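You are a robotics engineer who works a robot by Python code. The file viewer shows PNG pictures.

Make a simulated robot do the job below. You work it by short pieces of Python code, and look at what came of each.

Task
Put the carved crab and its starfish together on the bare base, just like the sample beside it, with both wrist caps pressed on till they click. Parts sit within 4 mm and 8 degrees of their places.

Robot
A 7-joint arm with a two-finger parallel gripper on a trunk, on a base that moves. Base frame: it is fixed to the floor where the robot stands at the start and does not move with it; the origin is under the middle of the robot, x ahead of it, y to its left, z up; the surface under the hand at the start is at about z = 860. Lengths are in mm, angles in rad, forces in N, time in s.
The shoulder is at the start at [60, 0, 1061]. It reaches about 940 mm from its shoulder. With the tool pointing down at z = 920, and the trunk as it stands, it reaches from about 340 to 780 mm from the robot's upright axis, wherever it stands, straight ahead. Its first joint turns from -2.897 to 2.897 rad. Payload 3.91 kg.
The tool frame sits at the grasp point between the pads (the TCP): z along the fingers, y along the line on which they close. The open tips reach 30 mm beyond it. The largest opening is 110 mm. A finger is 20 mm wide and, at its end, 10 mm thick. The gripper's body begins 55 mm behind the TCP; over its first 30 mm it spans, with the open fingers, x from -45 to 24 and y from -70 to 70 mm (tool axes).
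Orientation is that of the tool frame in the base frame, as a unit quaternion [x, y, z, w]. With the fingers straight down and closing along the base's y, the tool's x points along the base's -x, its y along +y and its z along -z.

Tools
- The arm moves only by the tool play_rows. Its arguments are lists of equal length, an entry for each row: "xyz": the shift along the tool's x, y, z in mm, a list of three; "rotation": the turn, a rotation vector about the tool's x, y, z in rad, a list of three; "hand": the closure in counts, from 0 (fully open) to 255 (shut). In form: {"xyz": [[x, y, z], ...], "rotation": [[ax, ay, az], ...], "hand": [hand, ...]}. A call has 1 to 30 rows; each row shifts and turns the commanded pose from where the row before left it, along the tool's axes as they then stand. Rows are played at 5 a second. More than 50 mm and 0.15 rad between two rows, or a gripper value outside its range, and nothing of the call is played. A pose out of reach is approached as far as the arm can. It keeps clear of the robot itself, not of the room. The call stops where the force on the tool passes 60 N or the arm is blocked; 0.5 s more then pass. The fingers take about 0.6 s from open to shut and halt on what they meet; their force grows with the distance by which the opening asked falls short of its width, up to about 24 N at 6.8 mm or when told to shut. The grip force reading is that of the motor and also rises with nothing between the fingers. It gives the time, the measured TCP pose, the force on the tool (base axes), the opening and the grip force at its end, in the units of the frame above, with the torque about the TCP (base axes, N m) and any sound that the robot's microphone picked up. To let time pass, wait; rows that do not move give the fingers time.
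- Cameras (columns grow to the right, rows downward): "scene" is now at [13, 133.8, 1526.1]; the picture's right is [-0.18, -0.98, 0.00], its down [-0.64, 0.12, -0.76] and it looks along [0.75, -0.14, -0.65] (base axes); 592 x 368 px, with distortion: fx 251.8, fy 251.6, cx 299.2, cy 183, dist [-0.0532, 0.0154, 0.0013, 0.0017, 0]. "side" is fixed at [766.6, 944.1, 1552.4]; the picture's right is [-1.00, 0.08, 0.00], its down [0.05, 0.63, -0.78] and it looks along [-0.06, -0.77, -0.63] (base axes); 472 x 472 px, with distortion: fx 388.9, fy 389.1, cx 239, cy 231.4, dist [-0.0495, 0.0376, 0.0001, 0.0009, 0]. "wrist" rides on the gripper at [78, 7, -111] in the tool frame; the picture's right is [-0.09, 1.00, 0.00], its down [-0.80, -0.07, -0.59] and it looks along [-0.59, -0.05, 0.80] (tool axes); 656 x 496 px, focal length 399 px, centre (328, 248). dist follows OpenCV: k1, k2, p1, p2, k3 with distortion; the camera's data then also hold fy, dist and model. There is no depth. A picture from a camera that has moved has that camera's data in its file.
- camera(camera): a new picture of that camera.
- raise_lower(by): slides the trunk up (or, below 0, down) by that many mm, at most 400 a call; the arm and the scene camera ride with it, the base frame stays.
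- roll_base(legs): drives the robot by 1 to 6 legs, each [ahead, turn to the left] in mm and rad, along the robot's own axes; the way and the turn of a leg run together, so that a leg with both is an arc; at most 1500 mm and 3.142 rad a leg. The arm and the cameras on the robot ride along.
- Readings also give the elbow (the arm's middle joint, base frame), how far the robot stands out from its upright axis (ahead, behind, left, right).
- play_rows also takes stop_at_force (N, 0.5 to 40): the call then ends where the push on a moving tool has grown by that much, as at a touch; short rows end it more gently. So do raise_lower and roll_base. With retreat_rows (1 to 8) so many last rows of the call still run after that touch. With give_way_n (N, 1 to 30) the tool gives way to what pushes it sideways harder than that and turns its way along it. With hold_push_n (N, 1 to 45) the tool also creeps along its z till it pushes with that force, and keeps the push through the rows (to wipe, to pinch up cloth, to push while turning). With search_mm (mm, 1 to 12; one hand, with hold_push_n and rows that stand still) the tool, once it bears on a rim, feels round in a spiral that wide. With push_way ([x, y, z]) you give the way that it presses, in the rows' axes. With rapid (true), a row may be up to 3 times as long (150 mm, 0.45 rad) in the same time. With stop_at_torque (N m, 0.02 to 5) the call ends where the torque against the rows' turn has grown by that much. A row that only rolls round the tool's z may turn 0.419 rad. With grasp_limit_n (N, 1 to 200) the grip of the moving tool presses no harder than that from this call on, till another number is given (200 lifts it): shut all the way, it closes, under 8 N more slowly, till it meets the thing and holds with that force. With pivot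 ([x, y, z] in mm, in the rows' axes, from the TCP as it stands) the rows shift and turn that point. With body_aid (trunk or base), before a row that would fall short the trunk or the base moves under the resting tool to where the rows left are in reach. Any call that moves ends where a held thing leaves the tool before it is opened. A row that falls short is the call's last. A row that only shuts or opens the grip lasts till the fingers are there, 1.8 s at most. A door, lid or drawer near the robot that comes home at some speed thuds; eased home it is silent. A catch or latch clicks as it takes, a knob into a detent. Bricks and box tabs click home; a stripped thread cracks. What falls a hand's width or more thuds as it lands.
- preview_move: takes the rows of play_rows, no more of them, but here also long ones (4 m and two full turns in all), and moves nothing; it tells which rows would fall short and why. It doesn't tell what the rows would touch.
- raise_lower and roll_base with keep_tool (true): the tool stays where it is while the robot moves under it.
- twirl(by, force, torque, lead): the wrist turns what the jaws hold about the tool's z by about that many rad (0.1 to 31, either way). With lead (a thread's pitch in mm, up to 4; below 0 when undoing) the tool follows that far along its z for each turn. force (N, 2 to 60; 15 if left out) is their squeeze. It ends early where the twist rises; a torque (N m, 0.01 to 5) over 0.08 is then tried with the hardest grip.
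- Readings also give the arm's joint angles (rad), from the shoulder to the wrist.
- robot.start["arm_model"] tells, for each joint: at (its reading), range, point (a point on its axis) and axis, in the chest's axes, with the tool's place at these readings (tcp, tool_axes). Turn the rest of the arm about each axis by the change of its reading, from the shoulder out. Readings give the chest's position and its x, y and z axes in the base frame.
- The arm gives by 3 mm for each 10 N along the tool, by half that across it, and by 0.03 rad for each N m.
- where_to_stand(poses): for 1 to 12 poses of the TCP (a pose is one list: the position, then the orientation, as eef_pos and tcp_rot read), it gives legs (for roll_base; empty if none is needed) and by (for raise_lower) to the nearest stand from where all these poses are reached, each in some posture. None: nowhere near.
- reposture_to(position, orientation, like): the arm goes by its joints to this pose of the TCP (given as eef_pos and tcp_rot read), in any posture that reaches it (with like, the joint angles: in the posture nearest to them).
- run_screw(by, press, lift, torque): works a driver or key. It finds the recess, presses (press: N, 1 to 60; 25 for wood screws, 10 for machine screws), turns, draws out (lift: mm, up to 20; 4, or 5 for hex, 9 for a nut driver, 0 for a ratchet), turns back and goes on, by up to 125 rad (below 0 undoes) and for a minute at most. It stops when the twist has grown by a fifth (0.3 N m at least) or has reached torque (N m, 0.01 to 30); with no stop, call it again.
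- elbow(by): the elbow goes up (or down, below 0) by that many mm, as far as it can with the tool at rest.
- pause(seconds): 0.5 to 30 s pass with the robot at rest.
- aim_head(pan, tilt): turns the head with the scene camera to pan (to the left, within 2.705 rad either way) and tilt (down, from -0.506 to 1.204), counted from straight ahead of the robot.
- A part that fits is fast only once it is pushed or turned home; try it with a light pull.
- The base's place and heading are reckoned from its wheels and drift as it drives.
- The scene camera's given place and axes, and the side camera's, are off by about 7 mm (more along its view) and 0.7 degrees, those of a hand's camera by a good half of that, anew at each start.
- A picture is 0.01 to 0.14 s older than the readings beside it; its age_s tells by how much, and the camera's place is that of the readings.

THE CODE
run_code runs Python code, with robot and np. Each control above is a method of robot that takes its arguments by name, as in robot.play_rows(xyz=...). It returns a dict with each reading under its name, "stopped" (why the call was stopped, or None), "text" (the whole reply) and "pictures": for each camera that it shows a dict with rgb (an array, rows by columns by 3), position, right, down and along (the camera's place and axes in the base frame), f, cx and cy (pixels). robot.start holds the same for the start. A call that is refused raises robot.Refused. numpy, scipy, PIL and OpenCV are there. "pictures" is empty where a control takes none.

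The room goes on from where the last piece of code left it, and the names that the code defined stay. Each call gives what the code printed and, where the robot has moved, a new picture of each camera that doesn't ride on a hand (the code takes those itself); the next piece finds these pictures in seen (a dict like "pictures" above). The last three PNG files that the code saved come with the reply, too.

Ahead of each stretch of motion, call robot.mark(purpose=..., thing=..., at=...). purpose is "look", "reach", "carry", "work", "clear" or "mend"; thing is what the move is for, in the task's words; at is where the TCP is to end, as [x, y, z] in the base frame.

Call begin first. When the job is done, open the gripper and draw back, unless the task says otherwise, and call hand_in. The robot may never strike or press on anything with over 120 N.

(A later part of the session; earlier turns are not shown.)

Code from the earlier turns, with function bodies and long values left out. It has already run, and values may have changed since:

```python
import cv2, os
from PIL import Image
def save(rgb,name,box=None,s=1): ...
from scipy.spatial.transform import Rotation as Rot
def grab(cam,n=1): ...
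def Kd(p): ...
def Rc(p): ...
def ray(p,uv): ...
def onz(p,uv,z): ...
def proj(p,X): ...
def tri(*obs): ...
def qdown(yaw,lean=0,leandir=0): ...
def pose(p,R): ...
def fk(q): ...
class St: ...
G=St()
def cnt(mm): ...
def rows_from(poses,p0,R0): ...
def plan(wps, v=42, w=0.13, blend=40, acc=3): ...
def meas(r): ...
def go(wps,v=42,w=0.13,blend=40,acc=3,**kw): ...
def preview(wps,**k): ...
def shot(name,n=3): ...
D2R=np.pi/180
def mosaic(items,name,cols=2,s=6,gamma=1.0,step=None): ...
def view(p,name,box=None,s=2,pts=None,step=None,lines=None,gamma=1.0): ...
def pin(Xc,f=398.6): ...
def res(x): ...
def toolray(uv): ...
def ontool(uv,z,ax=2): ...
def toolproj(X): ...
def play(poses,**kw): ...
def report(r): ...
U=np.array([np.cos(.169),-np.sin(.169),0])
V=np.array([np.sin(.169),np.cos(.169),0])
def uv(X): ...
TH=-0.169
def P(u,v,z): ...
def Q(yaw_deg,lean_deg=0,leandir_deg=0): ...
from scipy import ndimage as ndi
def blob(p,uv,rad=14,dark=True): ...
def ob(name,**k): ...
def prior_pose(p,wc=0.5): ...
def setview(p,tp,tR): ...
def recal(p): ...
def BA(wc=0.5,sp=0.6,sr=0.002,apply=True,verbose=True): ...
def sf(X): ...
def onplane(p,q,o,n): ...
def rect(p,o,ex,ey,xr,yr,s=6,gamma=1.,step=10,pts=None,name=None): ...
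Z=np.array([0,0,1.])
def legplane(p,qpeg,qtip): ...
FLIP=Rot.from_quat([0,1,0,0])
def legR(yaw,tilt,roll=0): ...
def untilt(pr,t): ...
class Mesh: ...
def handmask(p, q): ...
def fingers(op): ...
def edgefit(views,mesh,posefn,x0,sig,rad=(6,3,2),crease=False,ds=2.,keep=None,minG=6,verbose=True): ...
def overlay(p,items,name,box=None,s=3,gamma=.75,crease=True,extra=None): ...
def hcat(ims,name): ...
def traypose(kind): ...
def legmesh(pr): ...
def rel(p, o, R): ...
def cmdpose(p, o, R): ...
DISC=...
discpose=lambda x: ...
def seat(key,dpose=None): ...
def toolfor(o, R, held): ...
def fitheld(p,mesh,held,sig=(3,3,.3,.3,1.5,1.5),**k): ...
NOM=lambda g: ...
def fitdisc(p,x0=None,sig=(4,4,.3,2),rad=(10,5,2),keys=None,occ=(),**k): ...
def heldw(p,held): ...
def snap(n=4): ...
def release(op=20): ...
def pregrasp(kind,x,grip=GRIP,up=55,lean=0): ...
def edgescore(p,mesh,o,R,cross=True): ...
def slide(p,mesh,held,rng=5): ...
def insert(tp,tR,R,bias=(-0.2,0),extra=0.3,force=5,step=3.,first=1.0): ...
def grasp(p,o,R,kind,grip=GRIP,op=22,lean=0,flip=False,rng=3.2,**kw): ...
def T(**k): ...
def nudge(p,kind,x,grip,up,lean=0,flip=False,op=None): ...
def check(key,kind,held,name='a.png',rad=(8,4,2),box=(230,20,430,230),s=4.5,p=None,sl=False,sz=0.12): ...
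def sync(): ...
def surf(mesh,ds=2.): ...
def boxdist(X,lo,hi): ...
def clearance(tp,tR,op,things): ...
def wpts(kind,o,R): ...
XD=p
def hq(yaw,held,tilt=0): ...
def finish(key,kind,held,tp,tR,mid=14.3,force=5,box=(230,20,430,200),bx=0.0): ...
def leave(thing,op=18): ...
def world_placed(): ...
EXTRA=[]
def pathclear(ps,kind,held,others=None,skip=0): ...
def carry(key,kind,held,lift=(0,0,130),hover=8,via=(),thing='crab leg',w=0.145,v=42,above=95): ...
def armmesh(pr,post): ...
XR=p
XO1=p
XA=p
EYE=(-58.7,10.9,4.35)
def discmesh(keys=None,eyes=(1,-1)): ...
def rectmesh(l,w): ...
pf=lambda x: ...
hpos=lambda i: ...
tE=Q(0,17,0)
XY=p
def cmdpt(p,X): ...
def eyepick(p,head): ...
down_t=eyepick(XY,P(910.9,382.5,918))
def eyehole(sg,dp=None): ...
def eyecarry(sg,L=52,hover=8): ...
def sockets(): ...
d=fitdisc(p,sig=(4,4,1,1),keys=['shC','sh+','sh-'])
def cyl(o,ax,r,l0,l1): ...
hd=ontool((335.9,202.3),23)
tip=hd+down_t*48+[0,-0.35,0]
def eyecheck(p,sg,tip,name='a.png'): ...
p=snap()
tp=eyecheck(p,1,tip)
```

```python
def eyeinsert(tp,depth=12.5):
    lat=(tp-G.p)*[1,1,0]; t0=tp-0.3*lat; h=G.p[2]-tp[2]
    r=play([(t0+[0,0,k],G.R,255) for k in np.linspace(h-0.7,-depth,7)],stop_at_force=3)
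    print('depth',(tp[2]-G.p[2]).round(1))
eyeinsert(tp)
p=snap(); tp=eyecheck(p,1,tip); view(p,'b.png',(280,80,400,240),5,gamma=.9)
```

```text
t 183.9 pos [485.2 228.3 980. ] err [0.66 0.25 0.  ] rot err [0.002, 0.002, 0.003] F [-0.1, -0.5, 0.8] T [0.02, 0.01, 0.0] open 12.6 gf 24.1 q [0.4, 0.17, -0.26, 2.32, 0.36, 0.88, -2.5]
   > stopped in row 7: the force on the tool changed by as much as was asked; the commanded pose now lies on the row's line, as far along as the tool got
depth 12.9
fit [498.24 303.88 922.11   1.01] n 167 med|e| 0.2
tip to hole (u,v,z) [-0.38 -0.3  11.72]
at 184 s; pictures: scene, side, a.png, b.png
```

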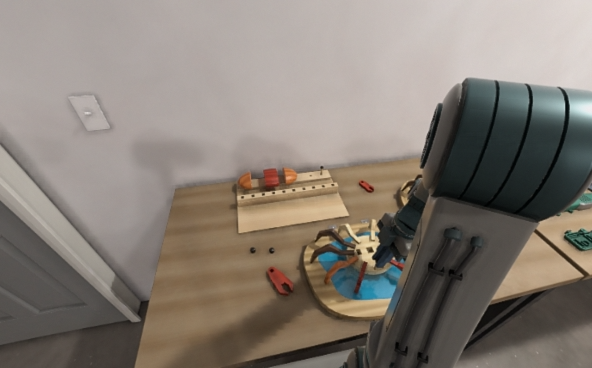

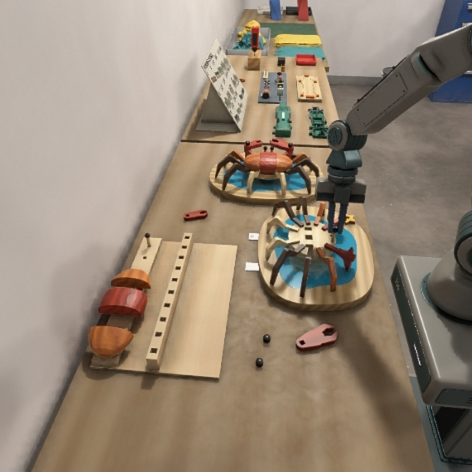

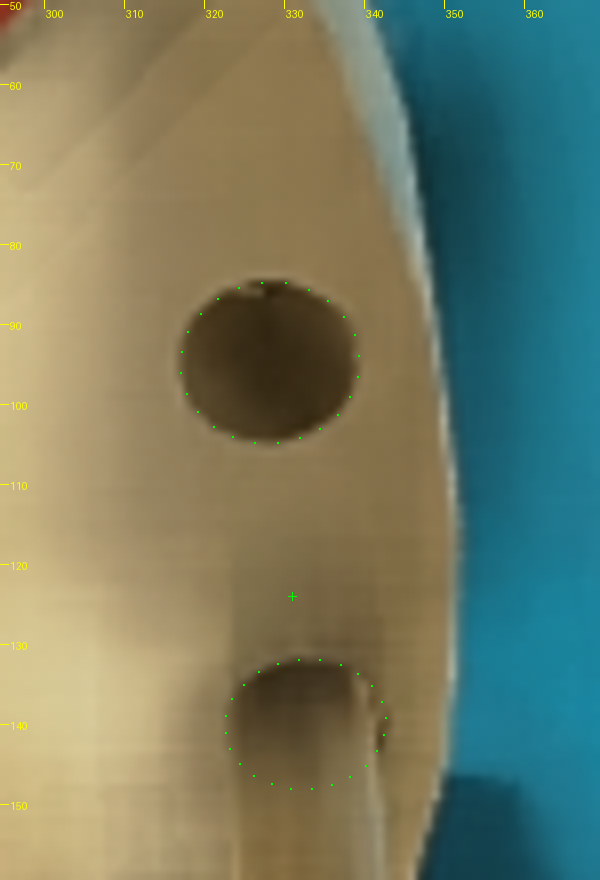

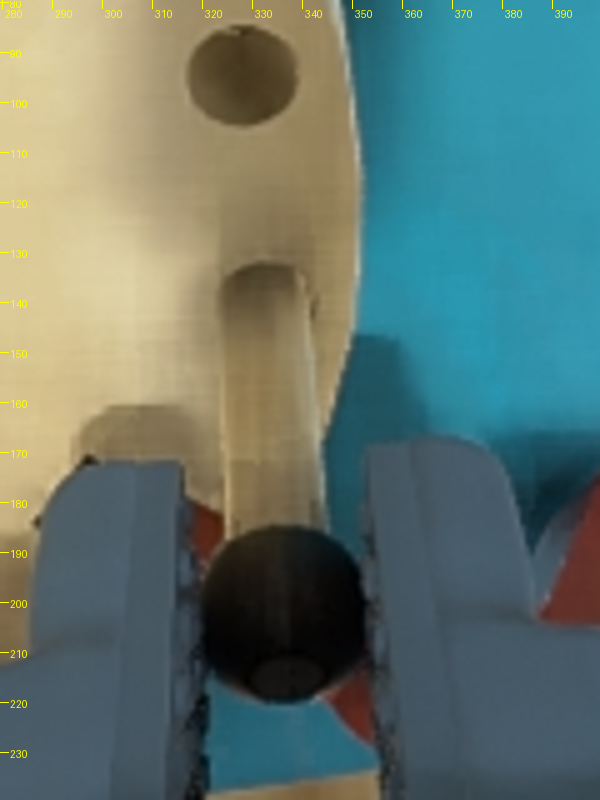

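```python
def ballpts(c,r=7):
    g=np.random.default_rng(0).normal(size=(120,3)); return c+r*g/np.linalg.norm(g,axis=1,keepdims=True)
EXTRA.append(ballpts(eyehole(1)+[0,0,36]))
leave('crab eye',20)
EB=P(911.4,338.1,918); g=EB-tE.apply([0,0,23]); pre=g-tE.apply([0,0,40])
wp=[(G.p-G.R.apply([0,0,20])+[0,0,45],G.R,cnt(20)),(pre-tE.apply([0,0,55]),tE,cnt(26)),(pre,tE,cnt(26))]
pr=preview(wp+[(g,tE,cnt(24))]); assert 'every row' in pr['text']
robot.mark(purpose='reach',thing='crab eye',at=g.tolist())
go(wp,blend=45,w=0.148)
p=snap(); print(G.n)
def darkblob(p,q,rad=24,thr=75):
    u,v=int(q[0]),int(q[1]); a=p['rgb'][v-rad:v+rad+1,u-rad:u+rad+1].astype(float); m=(a.max(2)<thr)&(np.abs(a[...,2]-a[...,0])<22)
    lab,n=ndi.label(m); k=np.argmax(np.bincount(lab.ravel())[1:])+1; yy,xx=np.nonzero(lab==k)
    hull=cv2.convexHull(np.c_[xx,yy].astype(np.int32)); M=cv2.moments(hull); return np.array([u-rad+M['m10']/M['m00'],v-rad+M['m01']/M['m00']]),2*np.sqrt(M['m00']/np.pi)
q,dd=darkblob(p,proj(p,EB),thr=95); hB=onz(p,q,918); print(q,dd,uv(hB),darkblob(XY,(336,153),thr=95))
view(p,'a.png',(280,80,400,200),6,gamma=.8,pts=[q])
```

```text
t 184.4 pos [485.2 228.3 980. ] err [0.66 0.25 0.  ] rot err [-0.0, 0.002, 0.003] F [1.0, -0.4, 0.6] T [0.0, -0.02, 0.01] open 20.2 gf 0.1 q [0.4, 0.17, -0.26, 2.32, 0.36, 0.87, -2.5]
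   > mean force: [-0.24, 0.07, -0.16]
18 every row is in reach
t 188.0 pos [936.1 182.5 979.5] err [-1.03 -0.59  1.25] rot err [0.0, -0.004, 0.001] F [-0.4, 0.1, 0.3] T [0.0, -0.01, -0.02] open 25.2 gf 0.0 q [-0.01, 0.99, -0.42, 0.94, 0.48, 1.0, -0.39]
74
[338.88 160.73] 29.413708889691947 [914.11 339.53 918.  ] (array([336.29, 154.27]), np.float64(26.013973514762004))
at 188 s; pictures: scene, side, a.png
```

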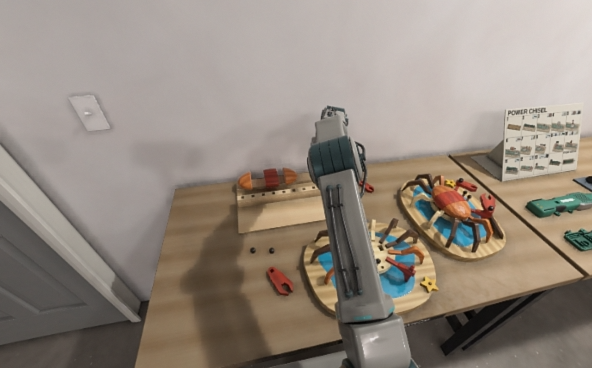

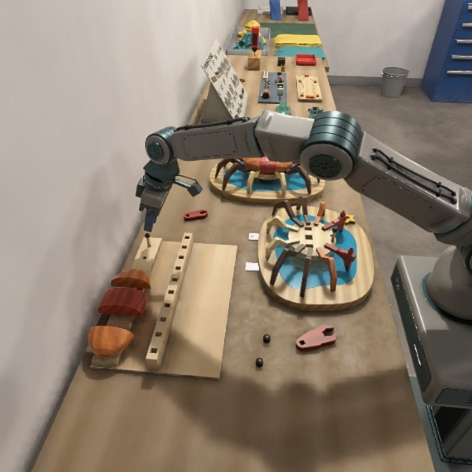

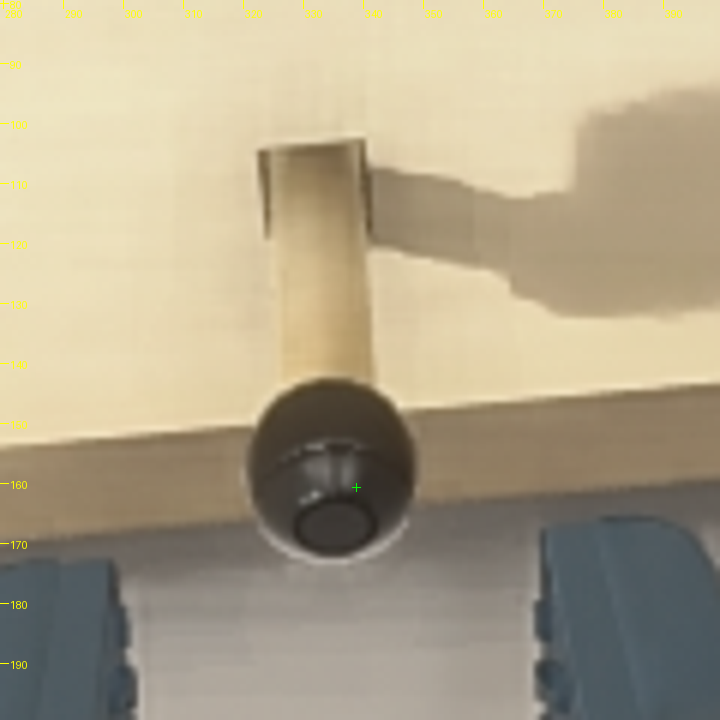

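```python
hB=onz(p,(334.8,157.6),918); print(uv(hB))
down_t=eyepick(p,hB)
assert 9<G.last['opening']<14.5
G.eyes=(-1,)
eyecarry(-1,L=48,hover=8)
p=snap(); print(G.n)
q,dd=darkblob(p,(336,202),rad=20,thr=60); hd=ontool(q,23); print(q,dd,hd)
hcat([view(p,None,(305,92,360,150),12,gamma=1.3,lines=[toolproj(c) for c in cyl(hd,down_t,3.85,45,47.4)]),view(p,None,(290,92,380,232),5,gamma=.9,pts=[q])],'a.png')
```

```text
[912.03 337.73 918.  ]
step [-0.91  0.29 41.84]
t 189.3 pos [949.3 179.9 939.5] err [-0.79 -1.27  0.99] rot err [-0.002, -0.006, 0.002] F [-0.3, -0.2, 0.2] T [-0.01, 0.0, 0.02] open 21.7 gf 0.1 q [0.0, 1.07, -0.4, 0.88, 0.49, 0.96, -0.38]
t 190.3 pos [949.6 179.9 939.3] err [-0.49 -1.27  0.79] rot err [-0.0, -0.007, 0.002] F [0.8, -0.6, -0.3] T [-0.02, 0.0, -0.07] open 12.2 gf 23.9 q [0.0, 1.08, -0.4, 0.88, 0.49, 0.96, -0.38]
   > mean force: [0.18, 0.04, 0.23]
18 every row is in reach
[99 13 96] 20
t 194.8 pos [ 479.2  209.8 1000. ] err [-2.43  2.61  0.5 ] rot err [0.007, 0.001, -0.001] F [0.3, -0.4, 0.0] T [-0.02, 0.0, 0.0] open 12.2 gf 24.2 q [0.44, 0.15, -0.27, 2.27, 0.33, 0.96, -2.5]
77
[335.23 203.33] 39.7823673768393 [-0.87 -0.28 23.  ]
at 195 s; pictures: scene, side, a.png
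```

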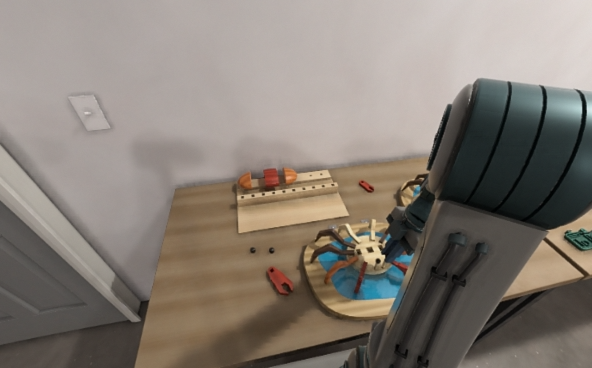

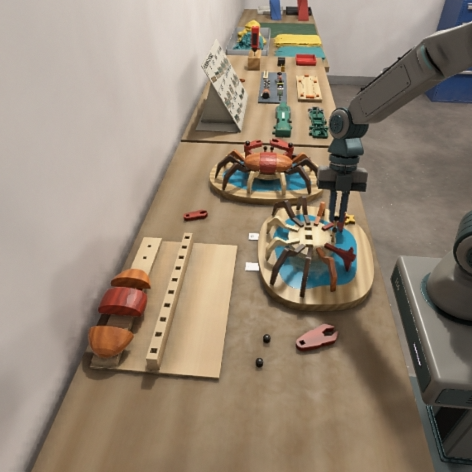

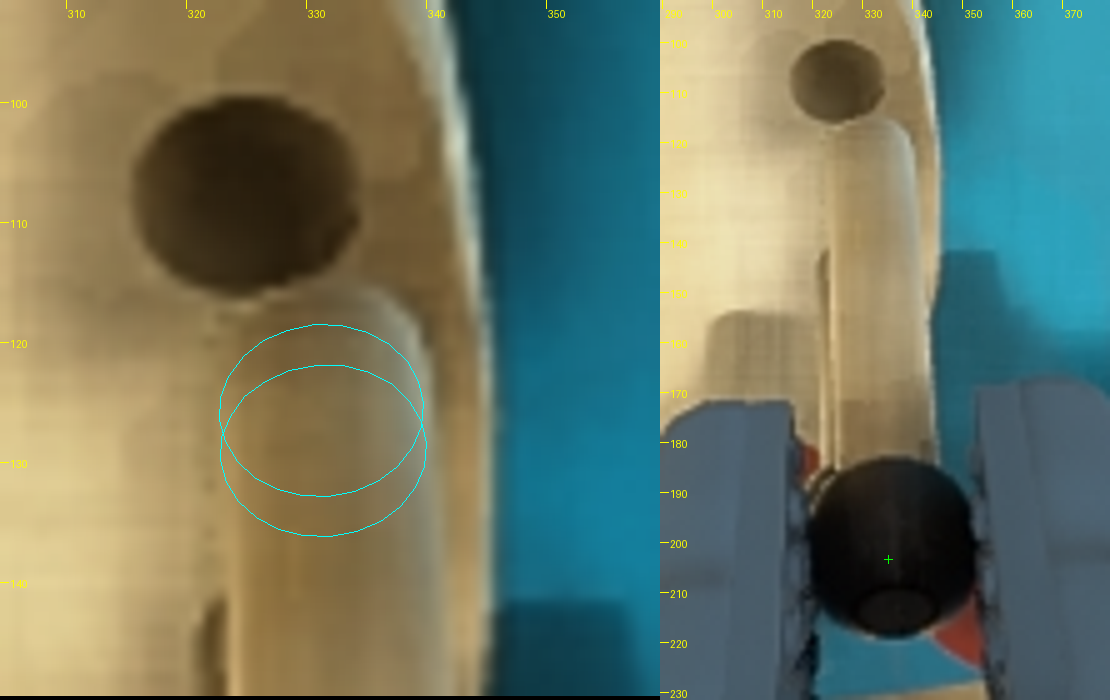

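```python
hd=ontool((335.8,201),23); tip=hd+down_t*48+[0.25,0,0]; print(toolproj(tip))
tp=eyecheck(p,-1,tip,None)
lat=(tp-G.p)*[1,1,0]
go([(tp-0.1*lat+[0,0,2.5],G.R,255)],v=8,acc=1)
p=snap(); tp=eyecheck(p,-1,tip,'b.png')
if np.linalg.norm((tp-G.p)[:2])<1.3:
    eyeinsert(tp)
    p=snap(); tp=eyecheck(p,-1,tip,None); view(p,'a.png',(280,80,400,240),5,gamma=.9)
```

```text
[331.67 122.25]
fit [497.81 303.95 922.23   0.91] n 144 med|e| 0.18
tip to hole (u,v,z) [ 2.54 -2.24 -7.62]
t 195.5 pos [480.8 206.9 995.7] err [-2.75  2.08  1.32] rot err [0.007, 0.001, -0.001] F [0.8, -0.1, -0.9] T [0.02, 0.0, -0.01] open 12.2 gf 23.3 q [0.44, 0.17, -0.27, 2.26, 0.34, 0.94, -2.51]
fit [497.3  304.4  923.18   0.85] n 144 med|e| 0.19
tip to hole (u,v,z) [-0.4   0.63 -2.68]
t 196.8 pos [482.4 207.3 992.2] err [-0.95  2.    0.  ] rot err [0.006, 0.002, -0.001] F [-0.2, -0.1, 0.5] T [-0.02, 0.05, -0.01] open 12.2 gf 23.9 q [0.44, 0.18, -0.26, 2.26, 0.34, 0.94, -2.51]
   > stopped in row 4: the force on the tool changed by as much as was asked; the commanded pose now lies on the row's line, as far along as the tool got
depth -0.5
fit [498.13 303.74 922.68   0.89] n 141 med|e| 0.2
tip to hole (u,v,z) [-0.79 -0.22  0.38]
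at 197 s; pictures: scene, side, b.png, a.png
```

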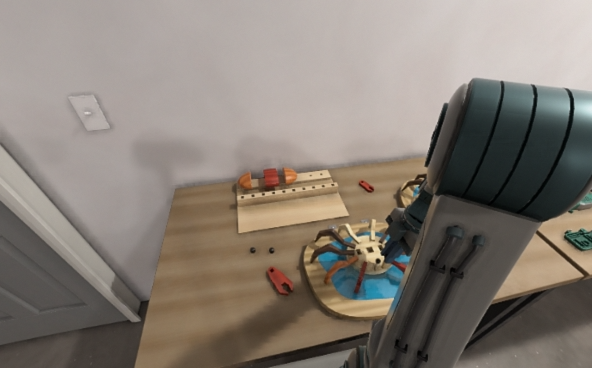

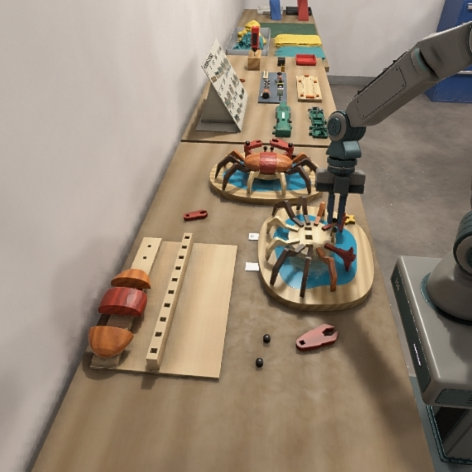

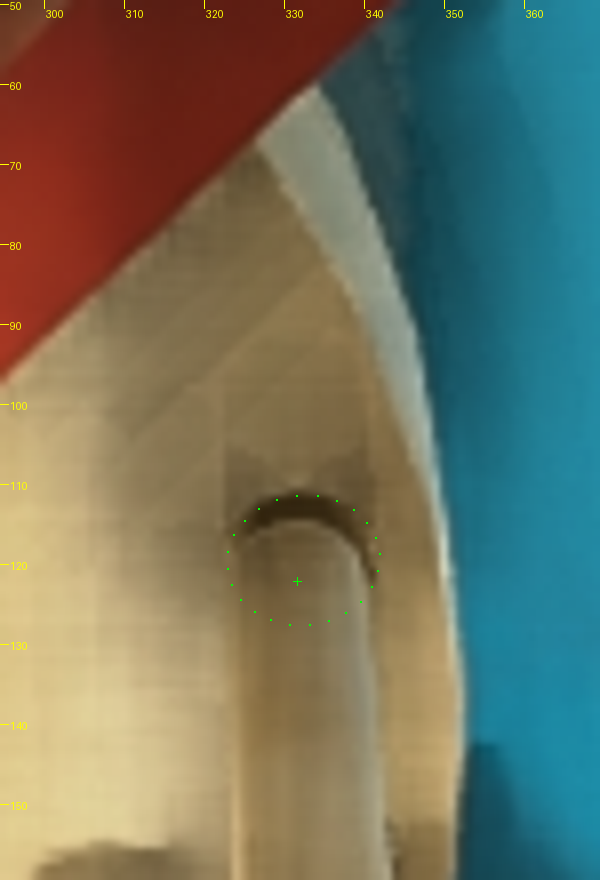

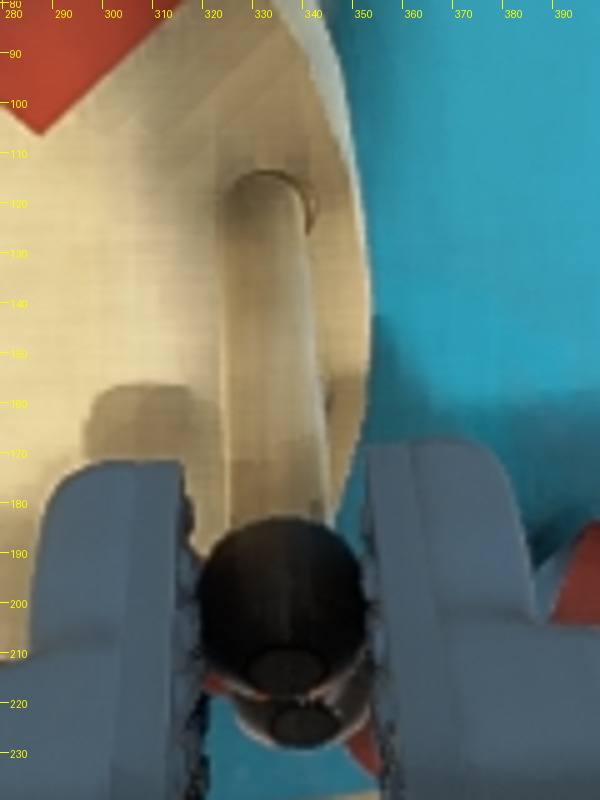

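```python
t0=tp+0.0; h=G.p[2]-tp[2]
r=play([(t0+[0,0,k],G.R,255) for k in np.r_[h+0.6,np.linspace(-1,-12.5,6)]],stop_at_force=3)
print('depth',(tp[2]-G.p[2]).round(1))
p=snap(); tp=eyecheck(p,-1,tip,None); view(p,'a.png',(280,80,400,260),5,gamma=.9)
```

```text
t 198.1 pos [483.  206.  991.4] err [0.47 0.78 0.  ] rot err [0.007, 0.001, -0.001] F [-0.6, 0.8, -0.4] T [0.0, -0.01, -0.01] open 12.2 gf 23.9 q [0.45, 0.18, -0.27, 2.26, 0.34, 0.94, -2.52]
   > stopped in row 4: the force on the tool changed by as much as was asked; the commanded pose now lies on the row's line, as far along as the tool got
depth 1.2
fit [498.29 304.37 922.84   0.89] n 143 med|e| 0.18
tip to hole (u,v,z) [-0.59  0.81  1.  ]
at 198 s; pictures: scene, side, a.png
```

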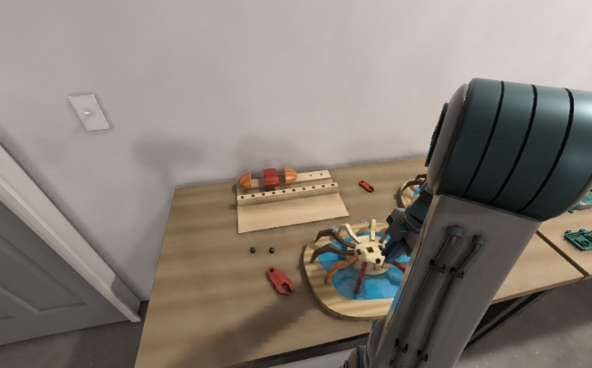

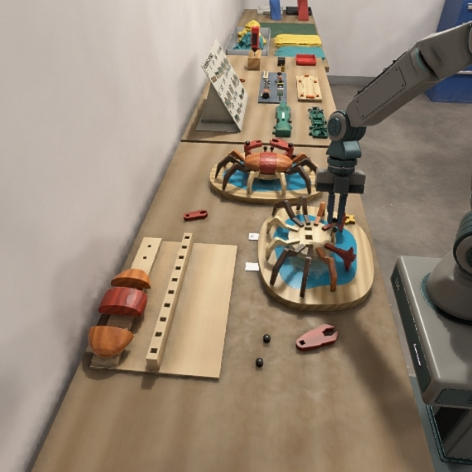

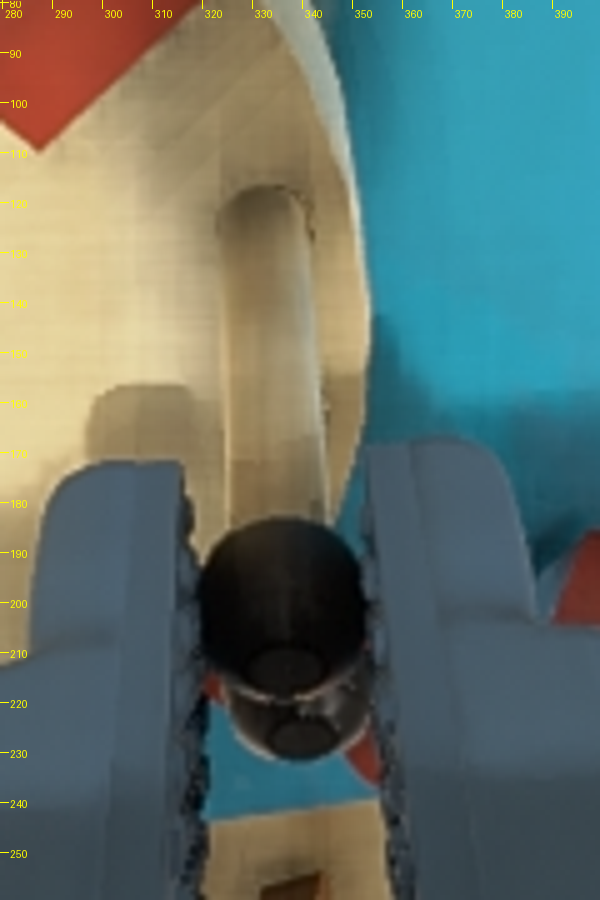

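```python
lat=(tp-G.p)*[1,1,0]; t0=G.p+0.85*lat
r=play([(t0+[0,0,k],G.R,255) for k in (0,-1,-2.5,-4.5,-7,-9.5,-11.5)],stop_at_force=5)
p=snap(); tp=eyecheck(p,-1,tip,None); view(p,'a.png',(280,80,400,260),5,gamma=.9)
```

```text
t 199.9 pos [481.2 206.4 981.2] err [-0.94  0.42  1.3 ] rot err [0.007, 0.001, -0.001] F [0.4, 0.0, -0.9] T [0.0, 0.01, 0.0] open 12.2 gf 23.5 q [0.45, 0.2, -0.26, 2.28, 0.36, 0.9, -2.54]
fit [498.06 303.81 923.22   0.94] n 143 med|e| 0.18
tip to hole (u,v,z) [-0.03 -0.59 12.39]
at 200 s; pictures: scene, side, a.png
```

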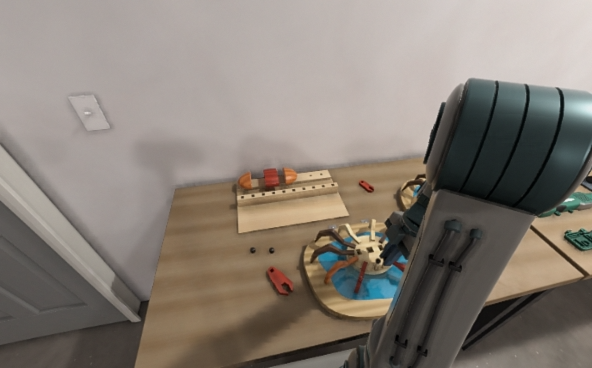

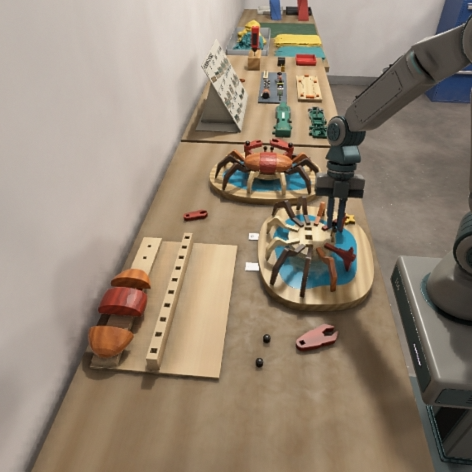

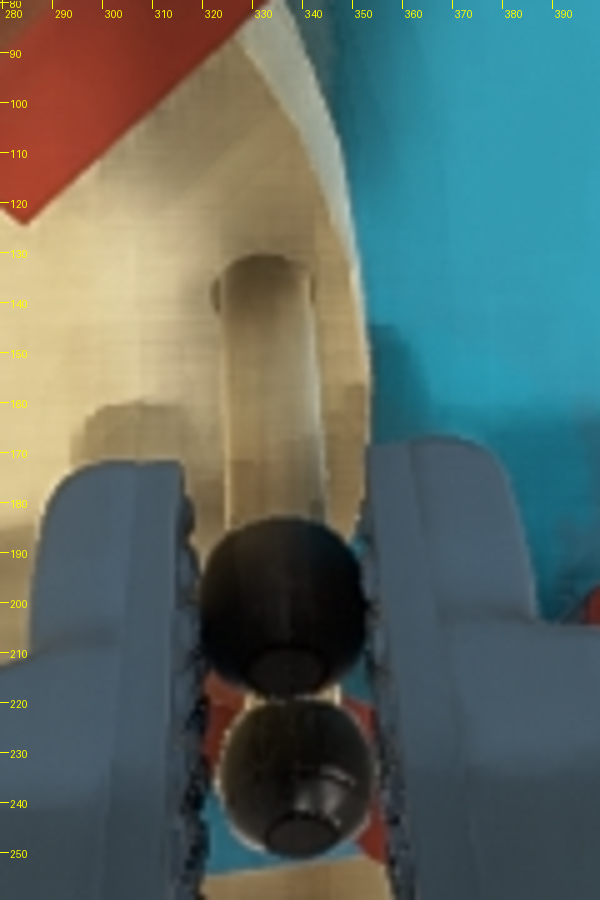

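```python
EXTRA.append(ballpts(eyehole(-1)+[0,0,36])); G.eyes=()
ZS=891.7
ims=[rect(v,P(908,494,ZS),V,U,(-62,8),(-55,55),4.5,.9) for v in (XD,XO1,XY,XR)]
hcat(ims,'a.png')
ims=[rect(XR,P(908,443.5,ZS),U,Z,(-25,25),(-8,25),9,.9,step=5),rect(XA,P(908,494,ZS),U,Z,(-55,30),(-8,40),9,.7)]
hcat(ims,'b.png')
```

```text
at 200 s; pictures: a.png, b.png
```

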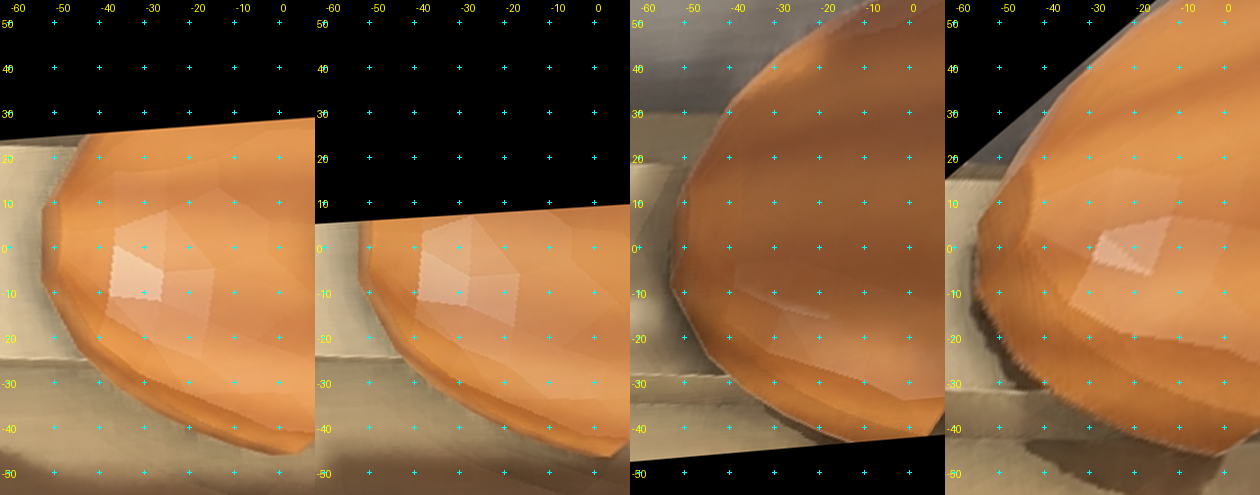

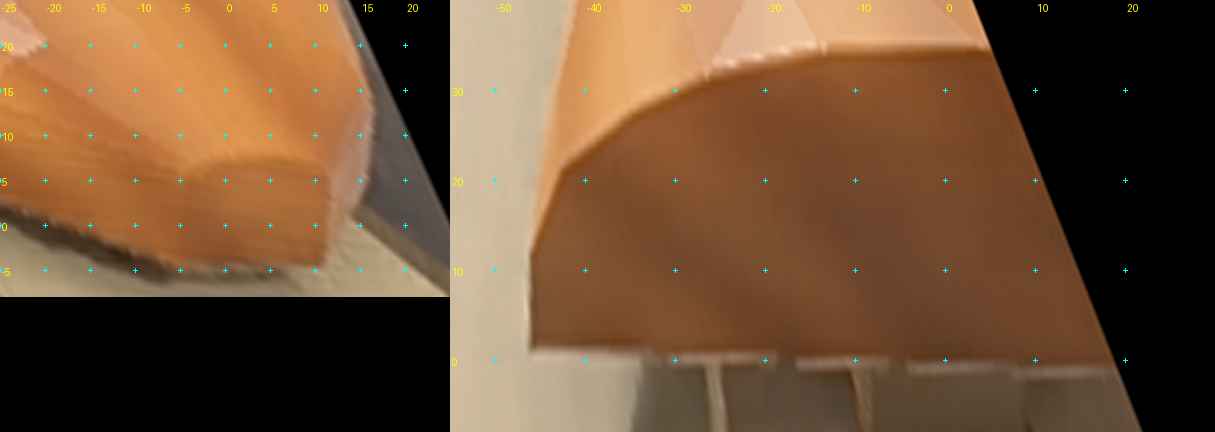

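```python
SL=16
tS=Q(1.1,SL,1.1)
def shellR(yaw): return Rot.from_euler('z',TH+yaw*D2R)
oR=P(908.2,494,ZS)
def endgrip(o,R,sg): 
    t=R*Rot.from_euler('y',-SL*D2R)*FLIP
    return o+R.apply([-3,sg*26.25,5.5])-t.apply([0,0,30]),t
g,t=endgrip(oR,shellR(1.1),-1); print(uv(g),t.apply([0,0,1]),tS.apply([0,0,1]))
pre=g-t.apply([0,0,42])
leave('crab eye',20)
wp=[(G.p-G.R.apply([0,0,20])+[0,0,45],G.R,cnt(20)),(pre-t.apply([0,0,50]),t,cnt(64)),(pre,t,cnt(64))]
pr=preview(wp+[(g,t,cnt(64))]); assert 'every row' in pr['text']
robot.mark(purpose='reach',thing='crab shell, right end',at=g.tolist())
go(wp,blend=45,w=0.148)
p=snap(); XS=p; print(G.n)
view(p,'a.png',(0,0,656,330),2)
rect(p,oR,V,U,(-62,40),(-60,0),10,.9,name='b.png')
```

```text
[897.44 467.54 926.04] [ 0.27 -0.04 -0.96] [ 0.27 -0.04 -0.96]
t 200.5 pos [481.2 206.4 981.1] err [-0.94  0.42  1.2 ] rot err [0.007, 0.001, -0.001] F [-0.4, 0.4, 0.7] T [-0.01, 0.0, 0.01] open 20.5 gf 0.1 q [0.45, 0.2, -0.26, 2.28, 0.36, 0.9, -2.54]
   > mean force: [0.26, 0.16, 0.09]
18 every row is in reach
t 204.6 pos [952.2 311.7 966.4] err [ 0.36  0.04 -0.01] rot err [-0.005, -0.004, -0.001] F [-0.1, 0.4, 0.5] T [0.01, -0.03, 0.01] open 63.3 gf 0.1 q [-0.22, 0.96, -0.41, 1.03, 0.41, 0.93, -0.21]
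82
at 205 s; pictures: scene, side, a.png, b.png
```

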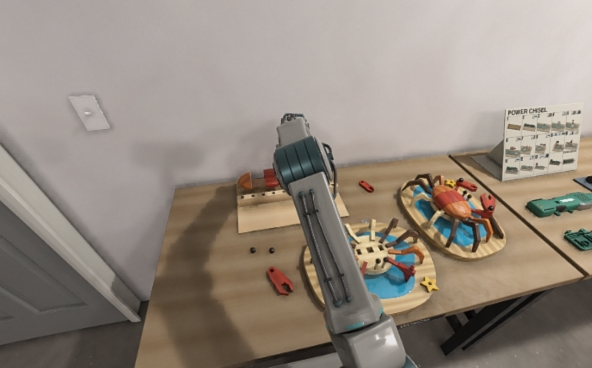

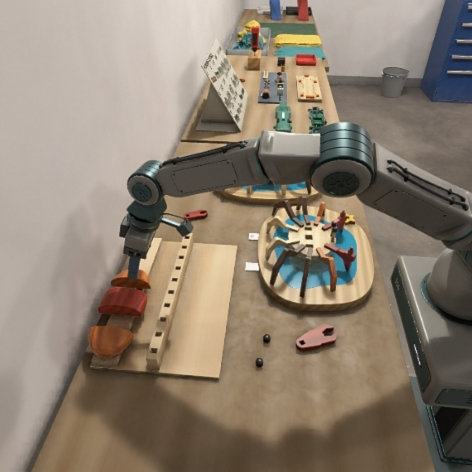

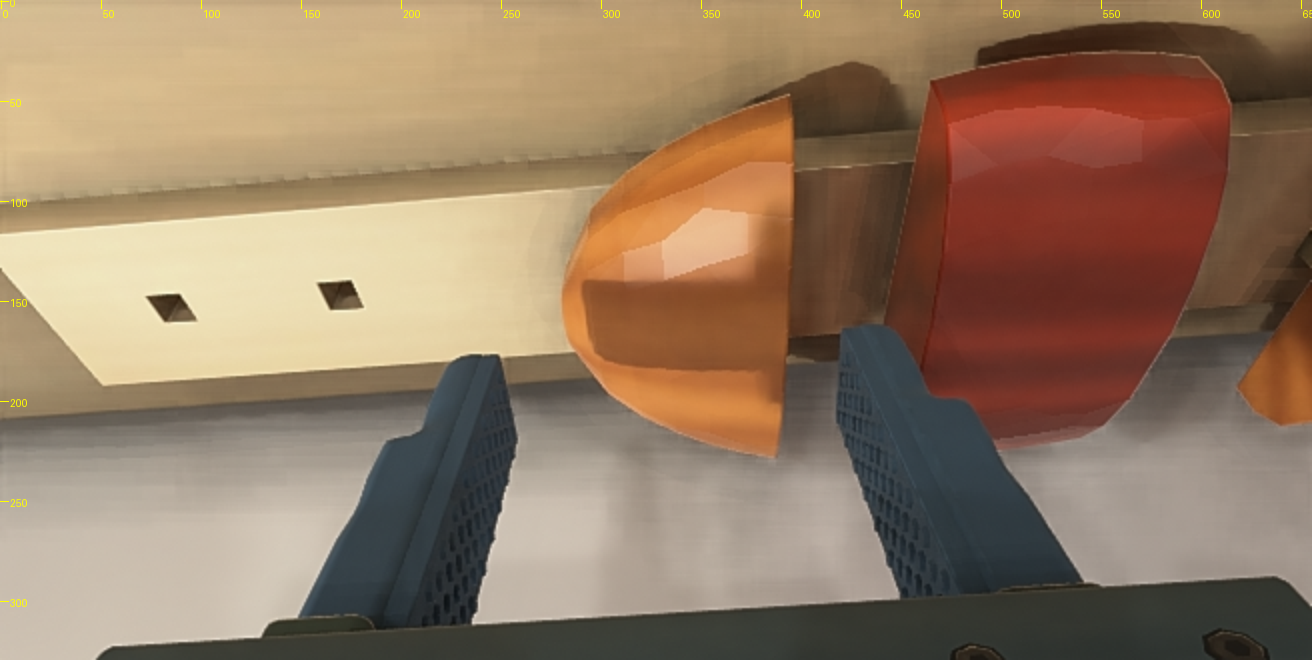

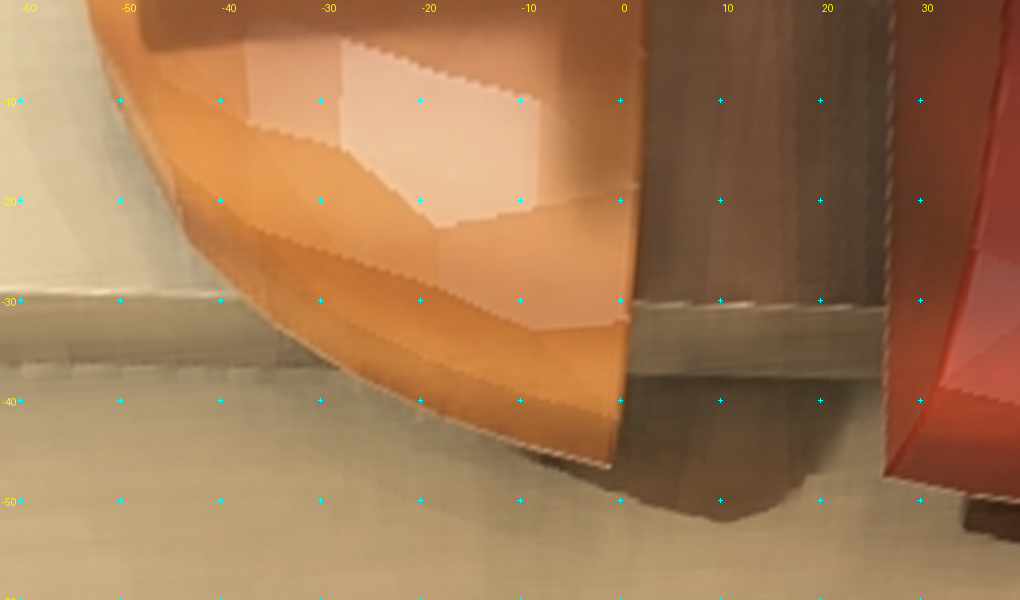

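```python
import inspect
print(uv(G.p), G.R.as_quat(), G.h)
print(g, t)
```

```text
[885.86 467.32 966.41] [ 0.07  0.99 -0.01  0.14] 107
[963.29 309.93 926.04] Rotation.from_matrix(array([[-0.95,  0.15,  0.27],
                            [ 0.14,  0.99, -0.04],
                            [-0.28,  0.  , -0.96]]))
at 205 s; pictures: none, as the robot has not moved
```

```python
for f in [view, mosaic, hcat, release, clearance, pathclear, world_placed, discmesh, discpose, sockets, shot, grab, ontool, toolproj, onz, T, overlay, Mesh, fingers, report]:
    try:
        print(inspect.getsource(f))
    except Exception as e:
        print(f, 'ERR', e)
Image.fromarray(XS['rgb']).resize((1312,992),Image.BICUBIC).save('a.png')
s=grab('scene',3); Image.fromarray(s['rgb']).resize((1184,736),Image.BICUBIC).save('b.png')
s2=grab('side',3); Image.fromarray(s2['rgb']).resize((944,944),Image.BICUBIC).save('c.png')
```

```text
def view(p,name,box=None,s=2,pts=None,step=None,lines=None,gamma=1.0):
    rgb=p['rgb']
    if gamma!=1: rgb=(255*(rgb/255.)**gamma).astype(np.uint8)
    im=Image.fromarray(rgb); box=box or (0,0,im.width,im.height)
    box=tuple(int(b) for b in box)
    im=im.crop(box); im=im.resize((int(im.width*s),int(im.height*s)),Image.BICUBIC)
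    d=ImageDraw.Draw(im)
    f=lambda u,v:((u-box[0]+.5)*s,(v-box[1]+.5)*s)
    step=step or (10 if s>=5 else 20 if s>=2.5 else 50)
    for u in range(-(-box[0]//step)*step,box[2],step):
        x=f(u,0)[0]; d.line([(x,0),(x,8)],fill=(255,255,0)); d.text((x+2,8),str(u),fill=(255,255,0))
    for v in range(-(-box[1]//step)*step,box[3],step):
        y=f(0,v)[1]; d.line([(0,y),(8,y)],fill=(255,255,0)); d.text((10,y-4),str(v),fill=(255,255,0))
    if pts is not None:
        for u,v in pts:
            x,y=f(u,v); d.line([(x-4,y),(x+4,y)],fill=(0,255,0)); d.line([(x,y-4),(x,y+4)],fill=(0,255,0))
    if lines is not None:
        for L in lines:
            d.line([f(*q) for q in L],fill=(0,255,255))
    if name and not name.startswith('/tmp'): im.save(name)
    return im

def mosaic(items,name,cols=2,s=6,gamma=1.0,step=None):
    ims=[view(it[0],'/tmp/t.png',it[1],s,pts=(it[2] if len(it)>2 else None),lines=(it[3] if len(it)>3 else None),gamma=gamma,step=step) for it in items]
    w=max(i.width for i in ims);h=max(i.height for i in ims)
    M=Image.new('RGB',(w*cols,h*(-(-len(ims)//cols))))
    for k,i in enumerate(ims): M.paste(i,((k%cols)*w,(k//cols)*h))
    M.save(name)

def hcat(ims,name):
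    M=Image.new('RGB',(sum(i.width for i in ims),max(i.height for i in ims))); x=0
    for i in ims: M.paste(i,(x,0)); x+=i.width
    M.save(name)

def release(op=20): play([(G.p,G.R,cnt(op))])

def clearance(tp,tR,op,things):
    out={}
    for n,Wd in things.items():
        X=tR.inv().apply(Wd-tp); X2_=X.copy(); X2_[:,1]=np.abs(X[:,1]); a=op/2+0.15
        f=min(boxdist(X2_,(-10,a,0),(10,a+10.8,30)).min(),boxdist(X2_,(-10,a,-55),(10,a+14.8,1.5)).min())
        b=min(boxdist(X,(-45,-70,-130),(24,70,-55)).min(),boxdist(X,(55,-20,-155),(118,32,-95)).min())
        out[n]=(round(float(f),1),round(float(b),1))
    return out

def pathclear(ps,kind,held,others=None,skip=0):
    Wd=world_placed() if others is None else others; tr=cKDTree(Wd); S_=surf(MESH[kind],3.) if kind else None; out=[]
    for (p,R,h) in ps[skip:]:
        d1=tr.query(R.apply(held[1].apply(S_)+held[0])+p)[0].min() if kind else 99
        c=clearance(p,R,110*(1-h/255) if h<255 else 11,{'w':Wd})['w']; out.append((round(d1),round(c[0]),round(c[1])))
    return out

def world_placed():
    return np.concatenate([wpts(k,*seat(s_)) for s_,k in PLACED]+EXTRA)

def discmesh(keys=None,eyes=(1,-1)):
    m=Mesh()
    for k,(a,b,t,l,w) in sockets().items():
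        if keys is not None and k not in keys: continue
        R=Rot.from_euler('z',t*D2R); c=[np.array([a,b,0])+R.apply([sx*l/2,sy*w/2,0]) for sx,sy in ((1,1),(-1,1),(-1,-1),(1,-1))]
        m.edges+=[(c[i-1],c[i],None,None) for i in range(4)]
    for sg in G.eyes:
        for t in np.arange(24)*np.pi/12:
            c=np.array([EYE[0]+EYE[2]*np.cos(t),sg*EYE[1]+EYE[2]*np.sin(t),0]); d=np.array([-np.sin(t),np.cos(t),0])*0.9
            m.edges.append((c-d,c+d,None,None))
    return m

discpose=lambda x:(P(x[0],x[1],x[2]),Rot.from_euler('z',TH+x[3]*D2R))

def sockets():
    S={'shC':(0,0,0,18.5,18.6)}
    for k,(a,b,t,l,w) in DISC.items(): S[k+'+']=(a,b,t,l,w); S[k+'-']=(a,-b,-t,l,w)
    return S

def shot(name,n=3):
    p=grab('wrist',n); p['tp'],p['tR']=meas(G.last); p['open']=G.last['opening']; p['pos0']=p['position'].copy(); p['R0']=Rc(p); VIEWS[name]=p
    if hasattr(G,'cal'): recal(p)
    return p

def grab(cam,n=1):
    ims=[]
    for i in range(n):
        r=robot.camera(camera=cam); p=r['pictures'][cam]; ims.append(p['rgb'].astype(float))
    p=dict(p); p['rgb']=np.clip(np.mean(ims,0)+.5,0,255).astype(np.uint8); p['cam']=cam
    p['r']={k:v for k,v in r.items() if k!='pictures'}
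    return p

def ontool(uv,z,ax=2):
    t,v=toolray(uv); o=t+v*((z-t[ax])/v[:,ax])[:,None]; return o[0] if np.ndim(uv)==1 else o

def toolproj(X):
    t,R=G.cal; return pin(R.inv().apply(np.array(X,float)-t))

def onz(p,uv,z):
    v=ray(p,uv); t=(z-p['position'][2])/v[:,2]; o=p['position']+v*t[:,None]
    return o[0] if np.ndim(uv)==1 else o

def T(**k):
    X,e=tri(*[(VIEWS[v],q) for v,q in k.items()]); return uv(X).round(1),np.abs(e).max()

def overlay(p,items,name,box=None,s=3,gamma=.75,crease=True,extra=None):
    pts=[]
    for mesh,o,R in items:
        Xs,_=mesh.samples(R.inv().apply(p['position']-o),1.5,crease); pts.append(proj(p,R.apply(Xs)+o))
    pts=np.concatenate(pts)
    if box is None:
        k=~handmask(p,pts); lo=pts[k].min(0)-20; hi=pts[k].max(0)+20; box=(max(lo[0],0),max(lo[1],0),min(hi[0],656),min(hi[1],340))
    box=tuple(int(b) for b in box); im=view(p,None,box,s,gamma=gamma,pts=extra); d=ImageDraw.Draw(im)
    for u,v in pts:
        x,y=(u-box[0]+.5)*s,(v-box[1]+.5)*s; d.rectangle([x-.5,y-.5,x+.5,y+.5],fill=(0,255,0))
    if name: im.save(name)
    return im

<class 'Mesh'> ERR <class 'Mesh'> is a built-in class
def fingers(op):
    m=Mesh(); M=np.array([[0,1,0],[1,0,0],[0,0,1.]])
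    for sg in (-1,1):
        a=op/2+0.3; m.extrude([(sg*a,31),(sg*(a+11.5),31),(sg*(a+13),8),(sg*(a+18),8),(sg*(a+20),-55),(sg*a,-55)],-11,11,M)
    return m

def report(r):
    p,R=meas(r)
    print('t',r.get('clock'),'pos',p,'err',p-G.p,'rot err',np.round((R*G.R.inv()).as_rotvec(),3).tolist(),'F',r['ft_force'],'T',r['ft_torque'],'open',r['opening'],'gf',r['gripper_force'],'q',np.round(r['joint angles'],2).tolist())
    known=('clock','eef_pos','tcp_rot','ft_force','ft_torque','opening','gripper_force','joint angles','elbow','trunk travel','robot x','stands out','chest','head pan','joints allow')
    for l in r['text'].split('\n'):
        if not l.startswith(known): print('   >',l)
at 205 s; pictures: a.png, b.png, c.png
```

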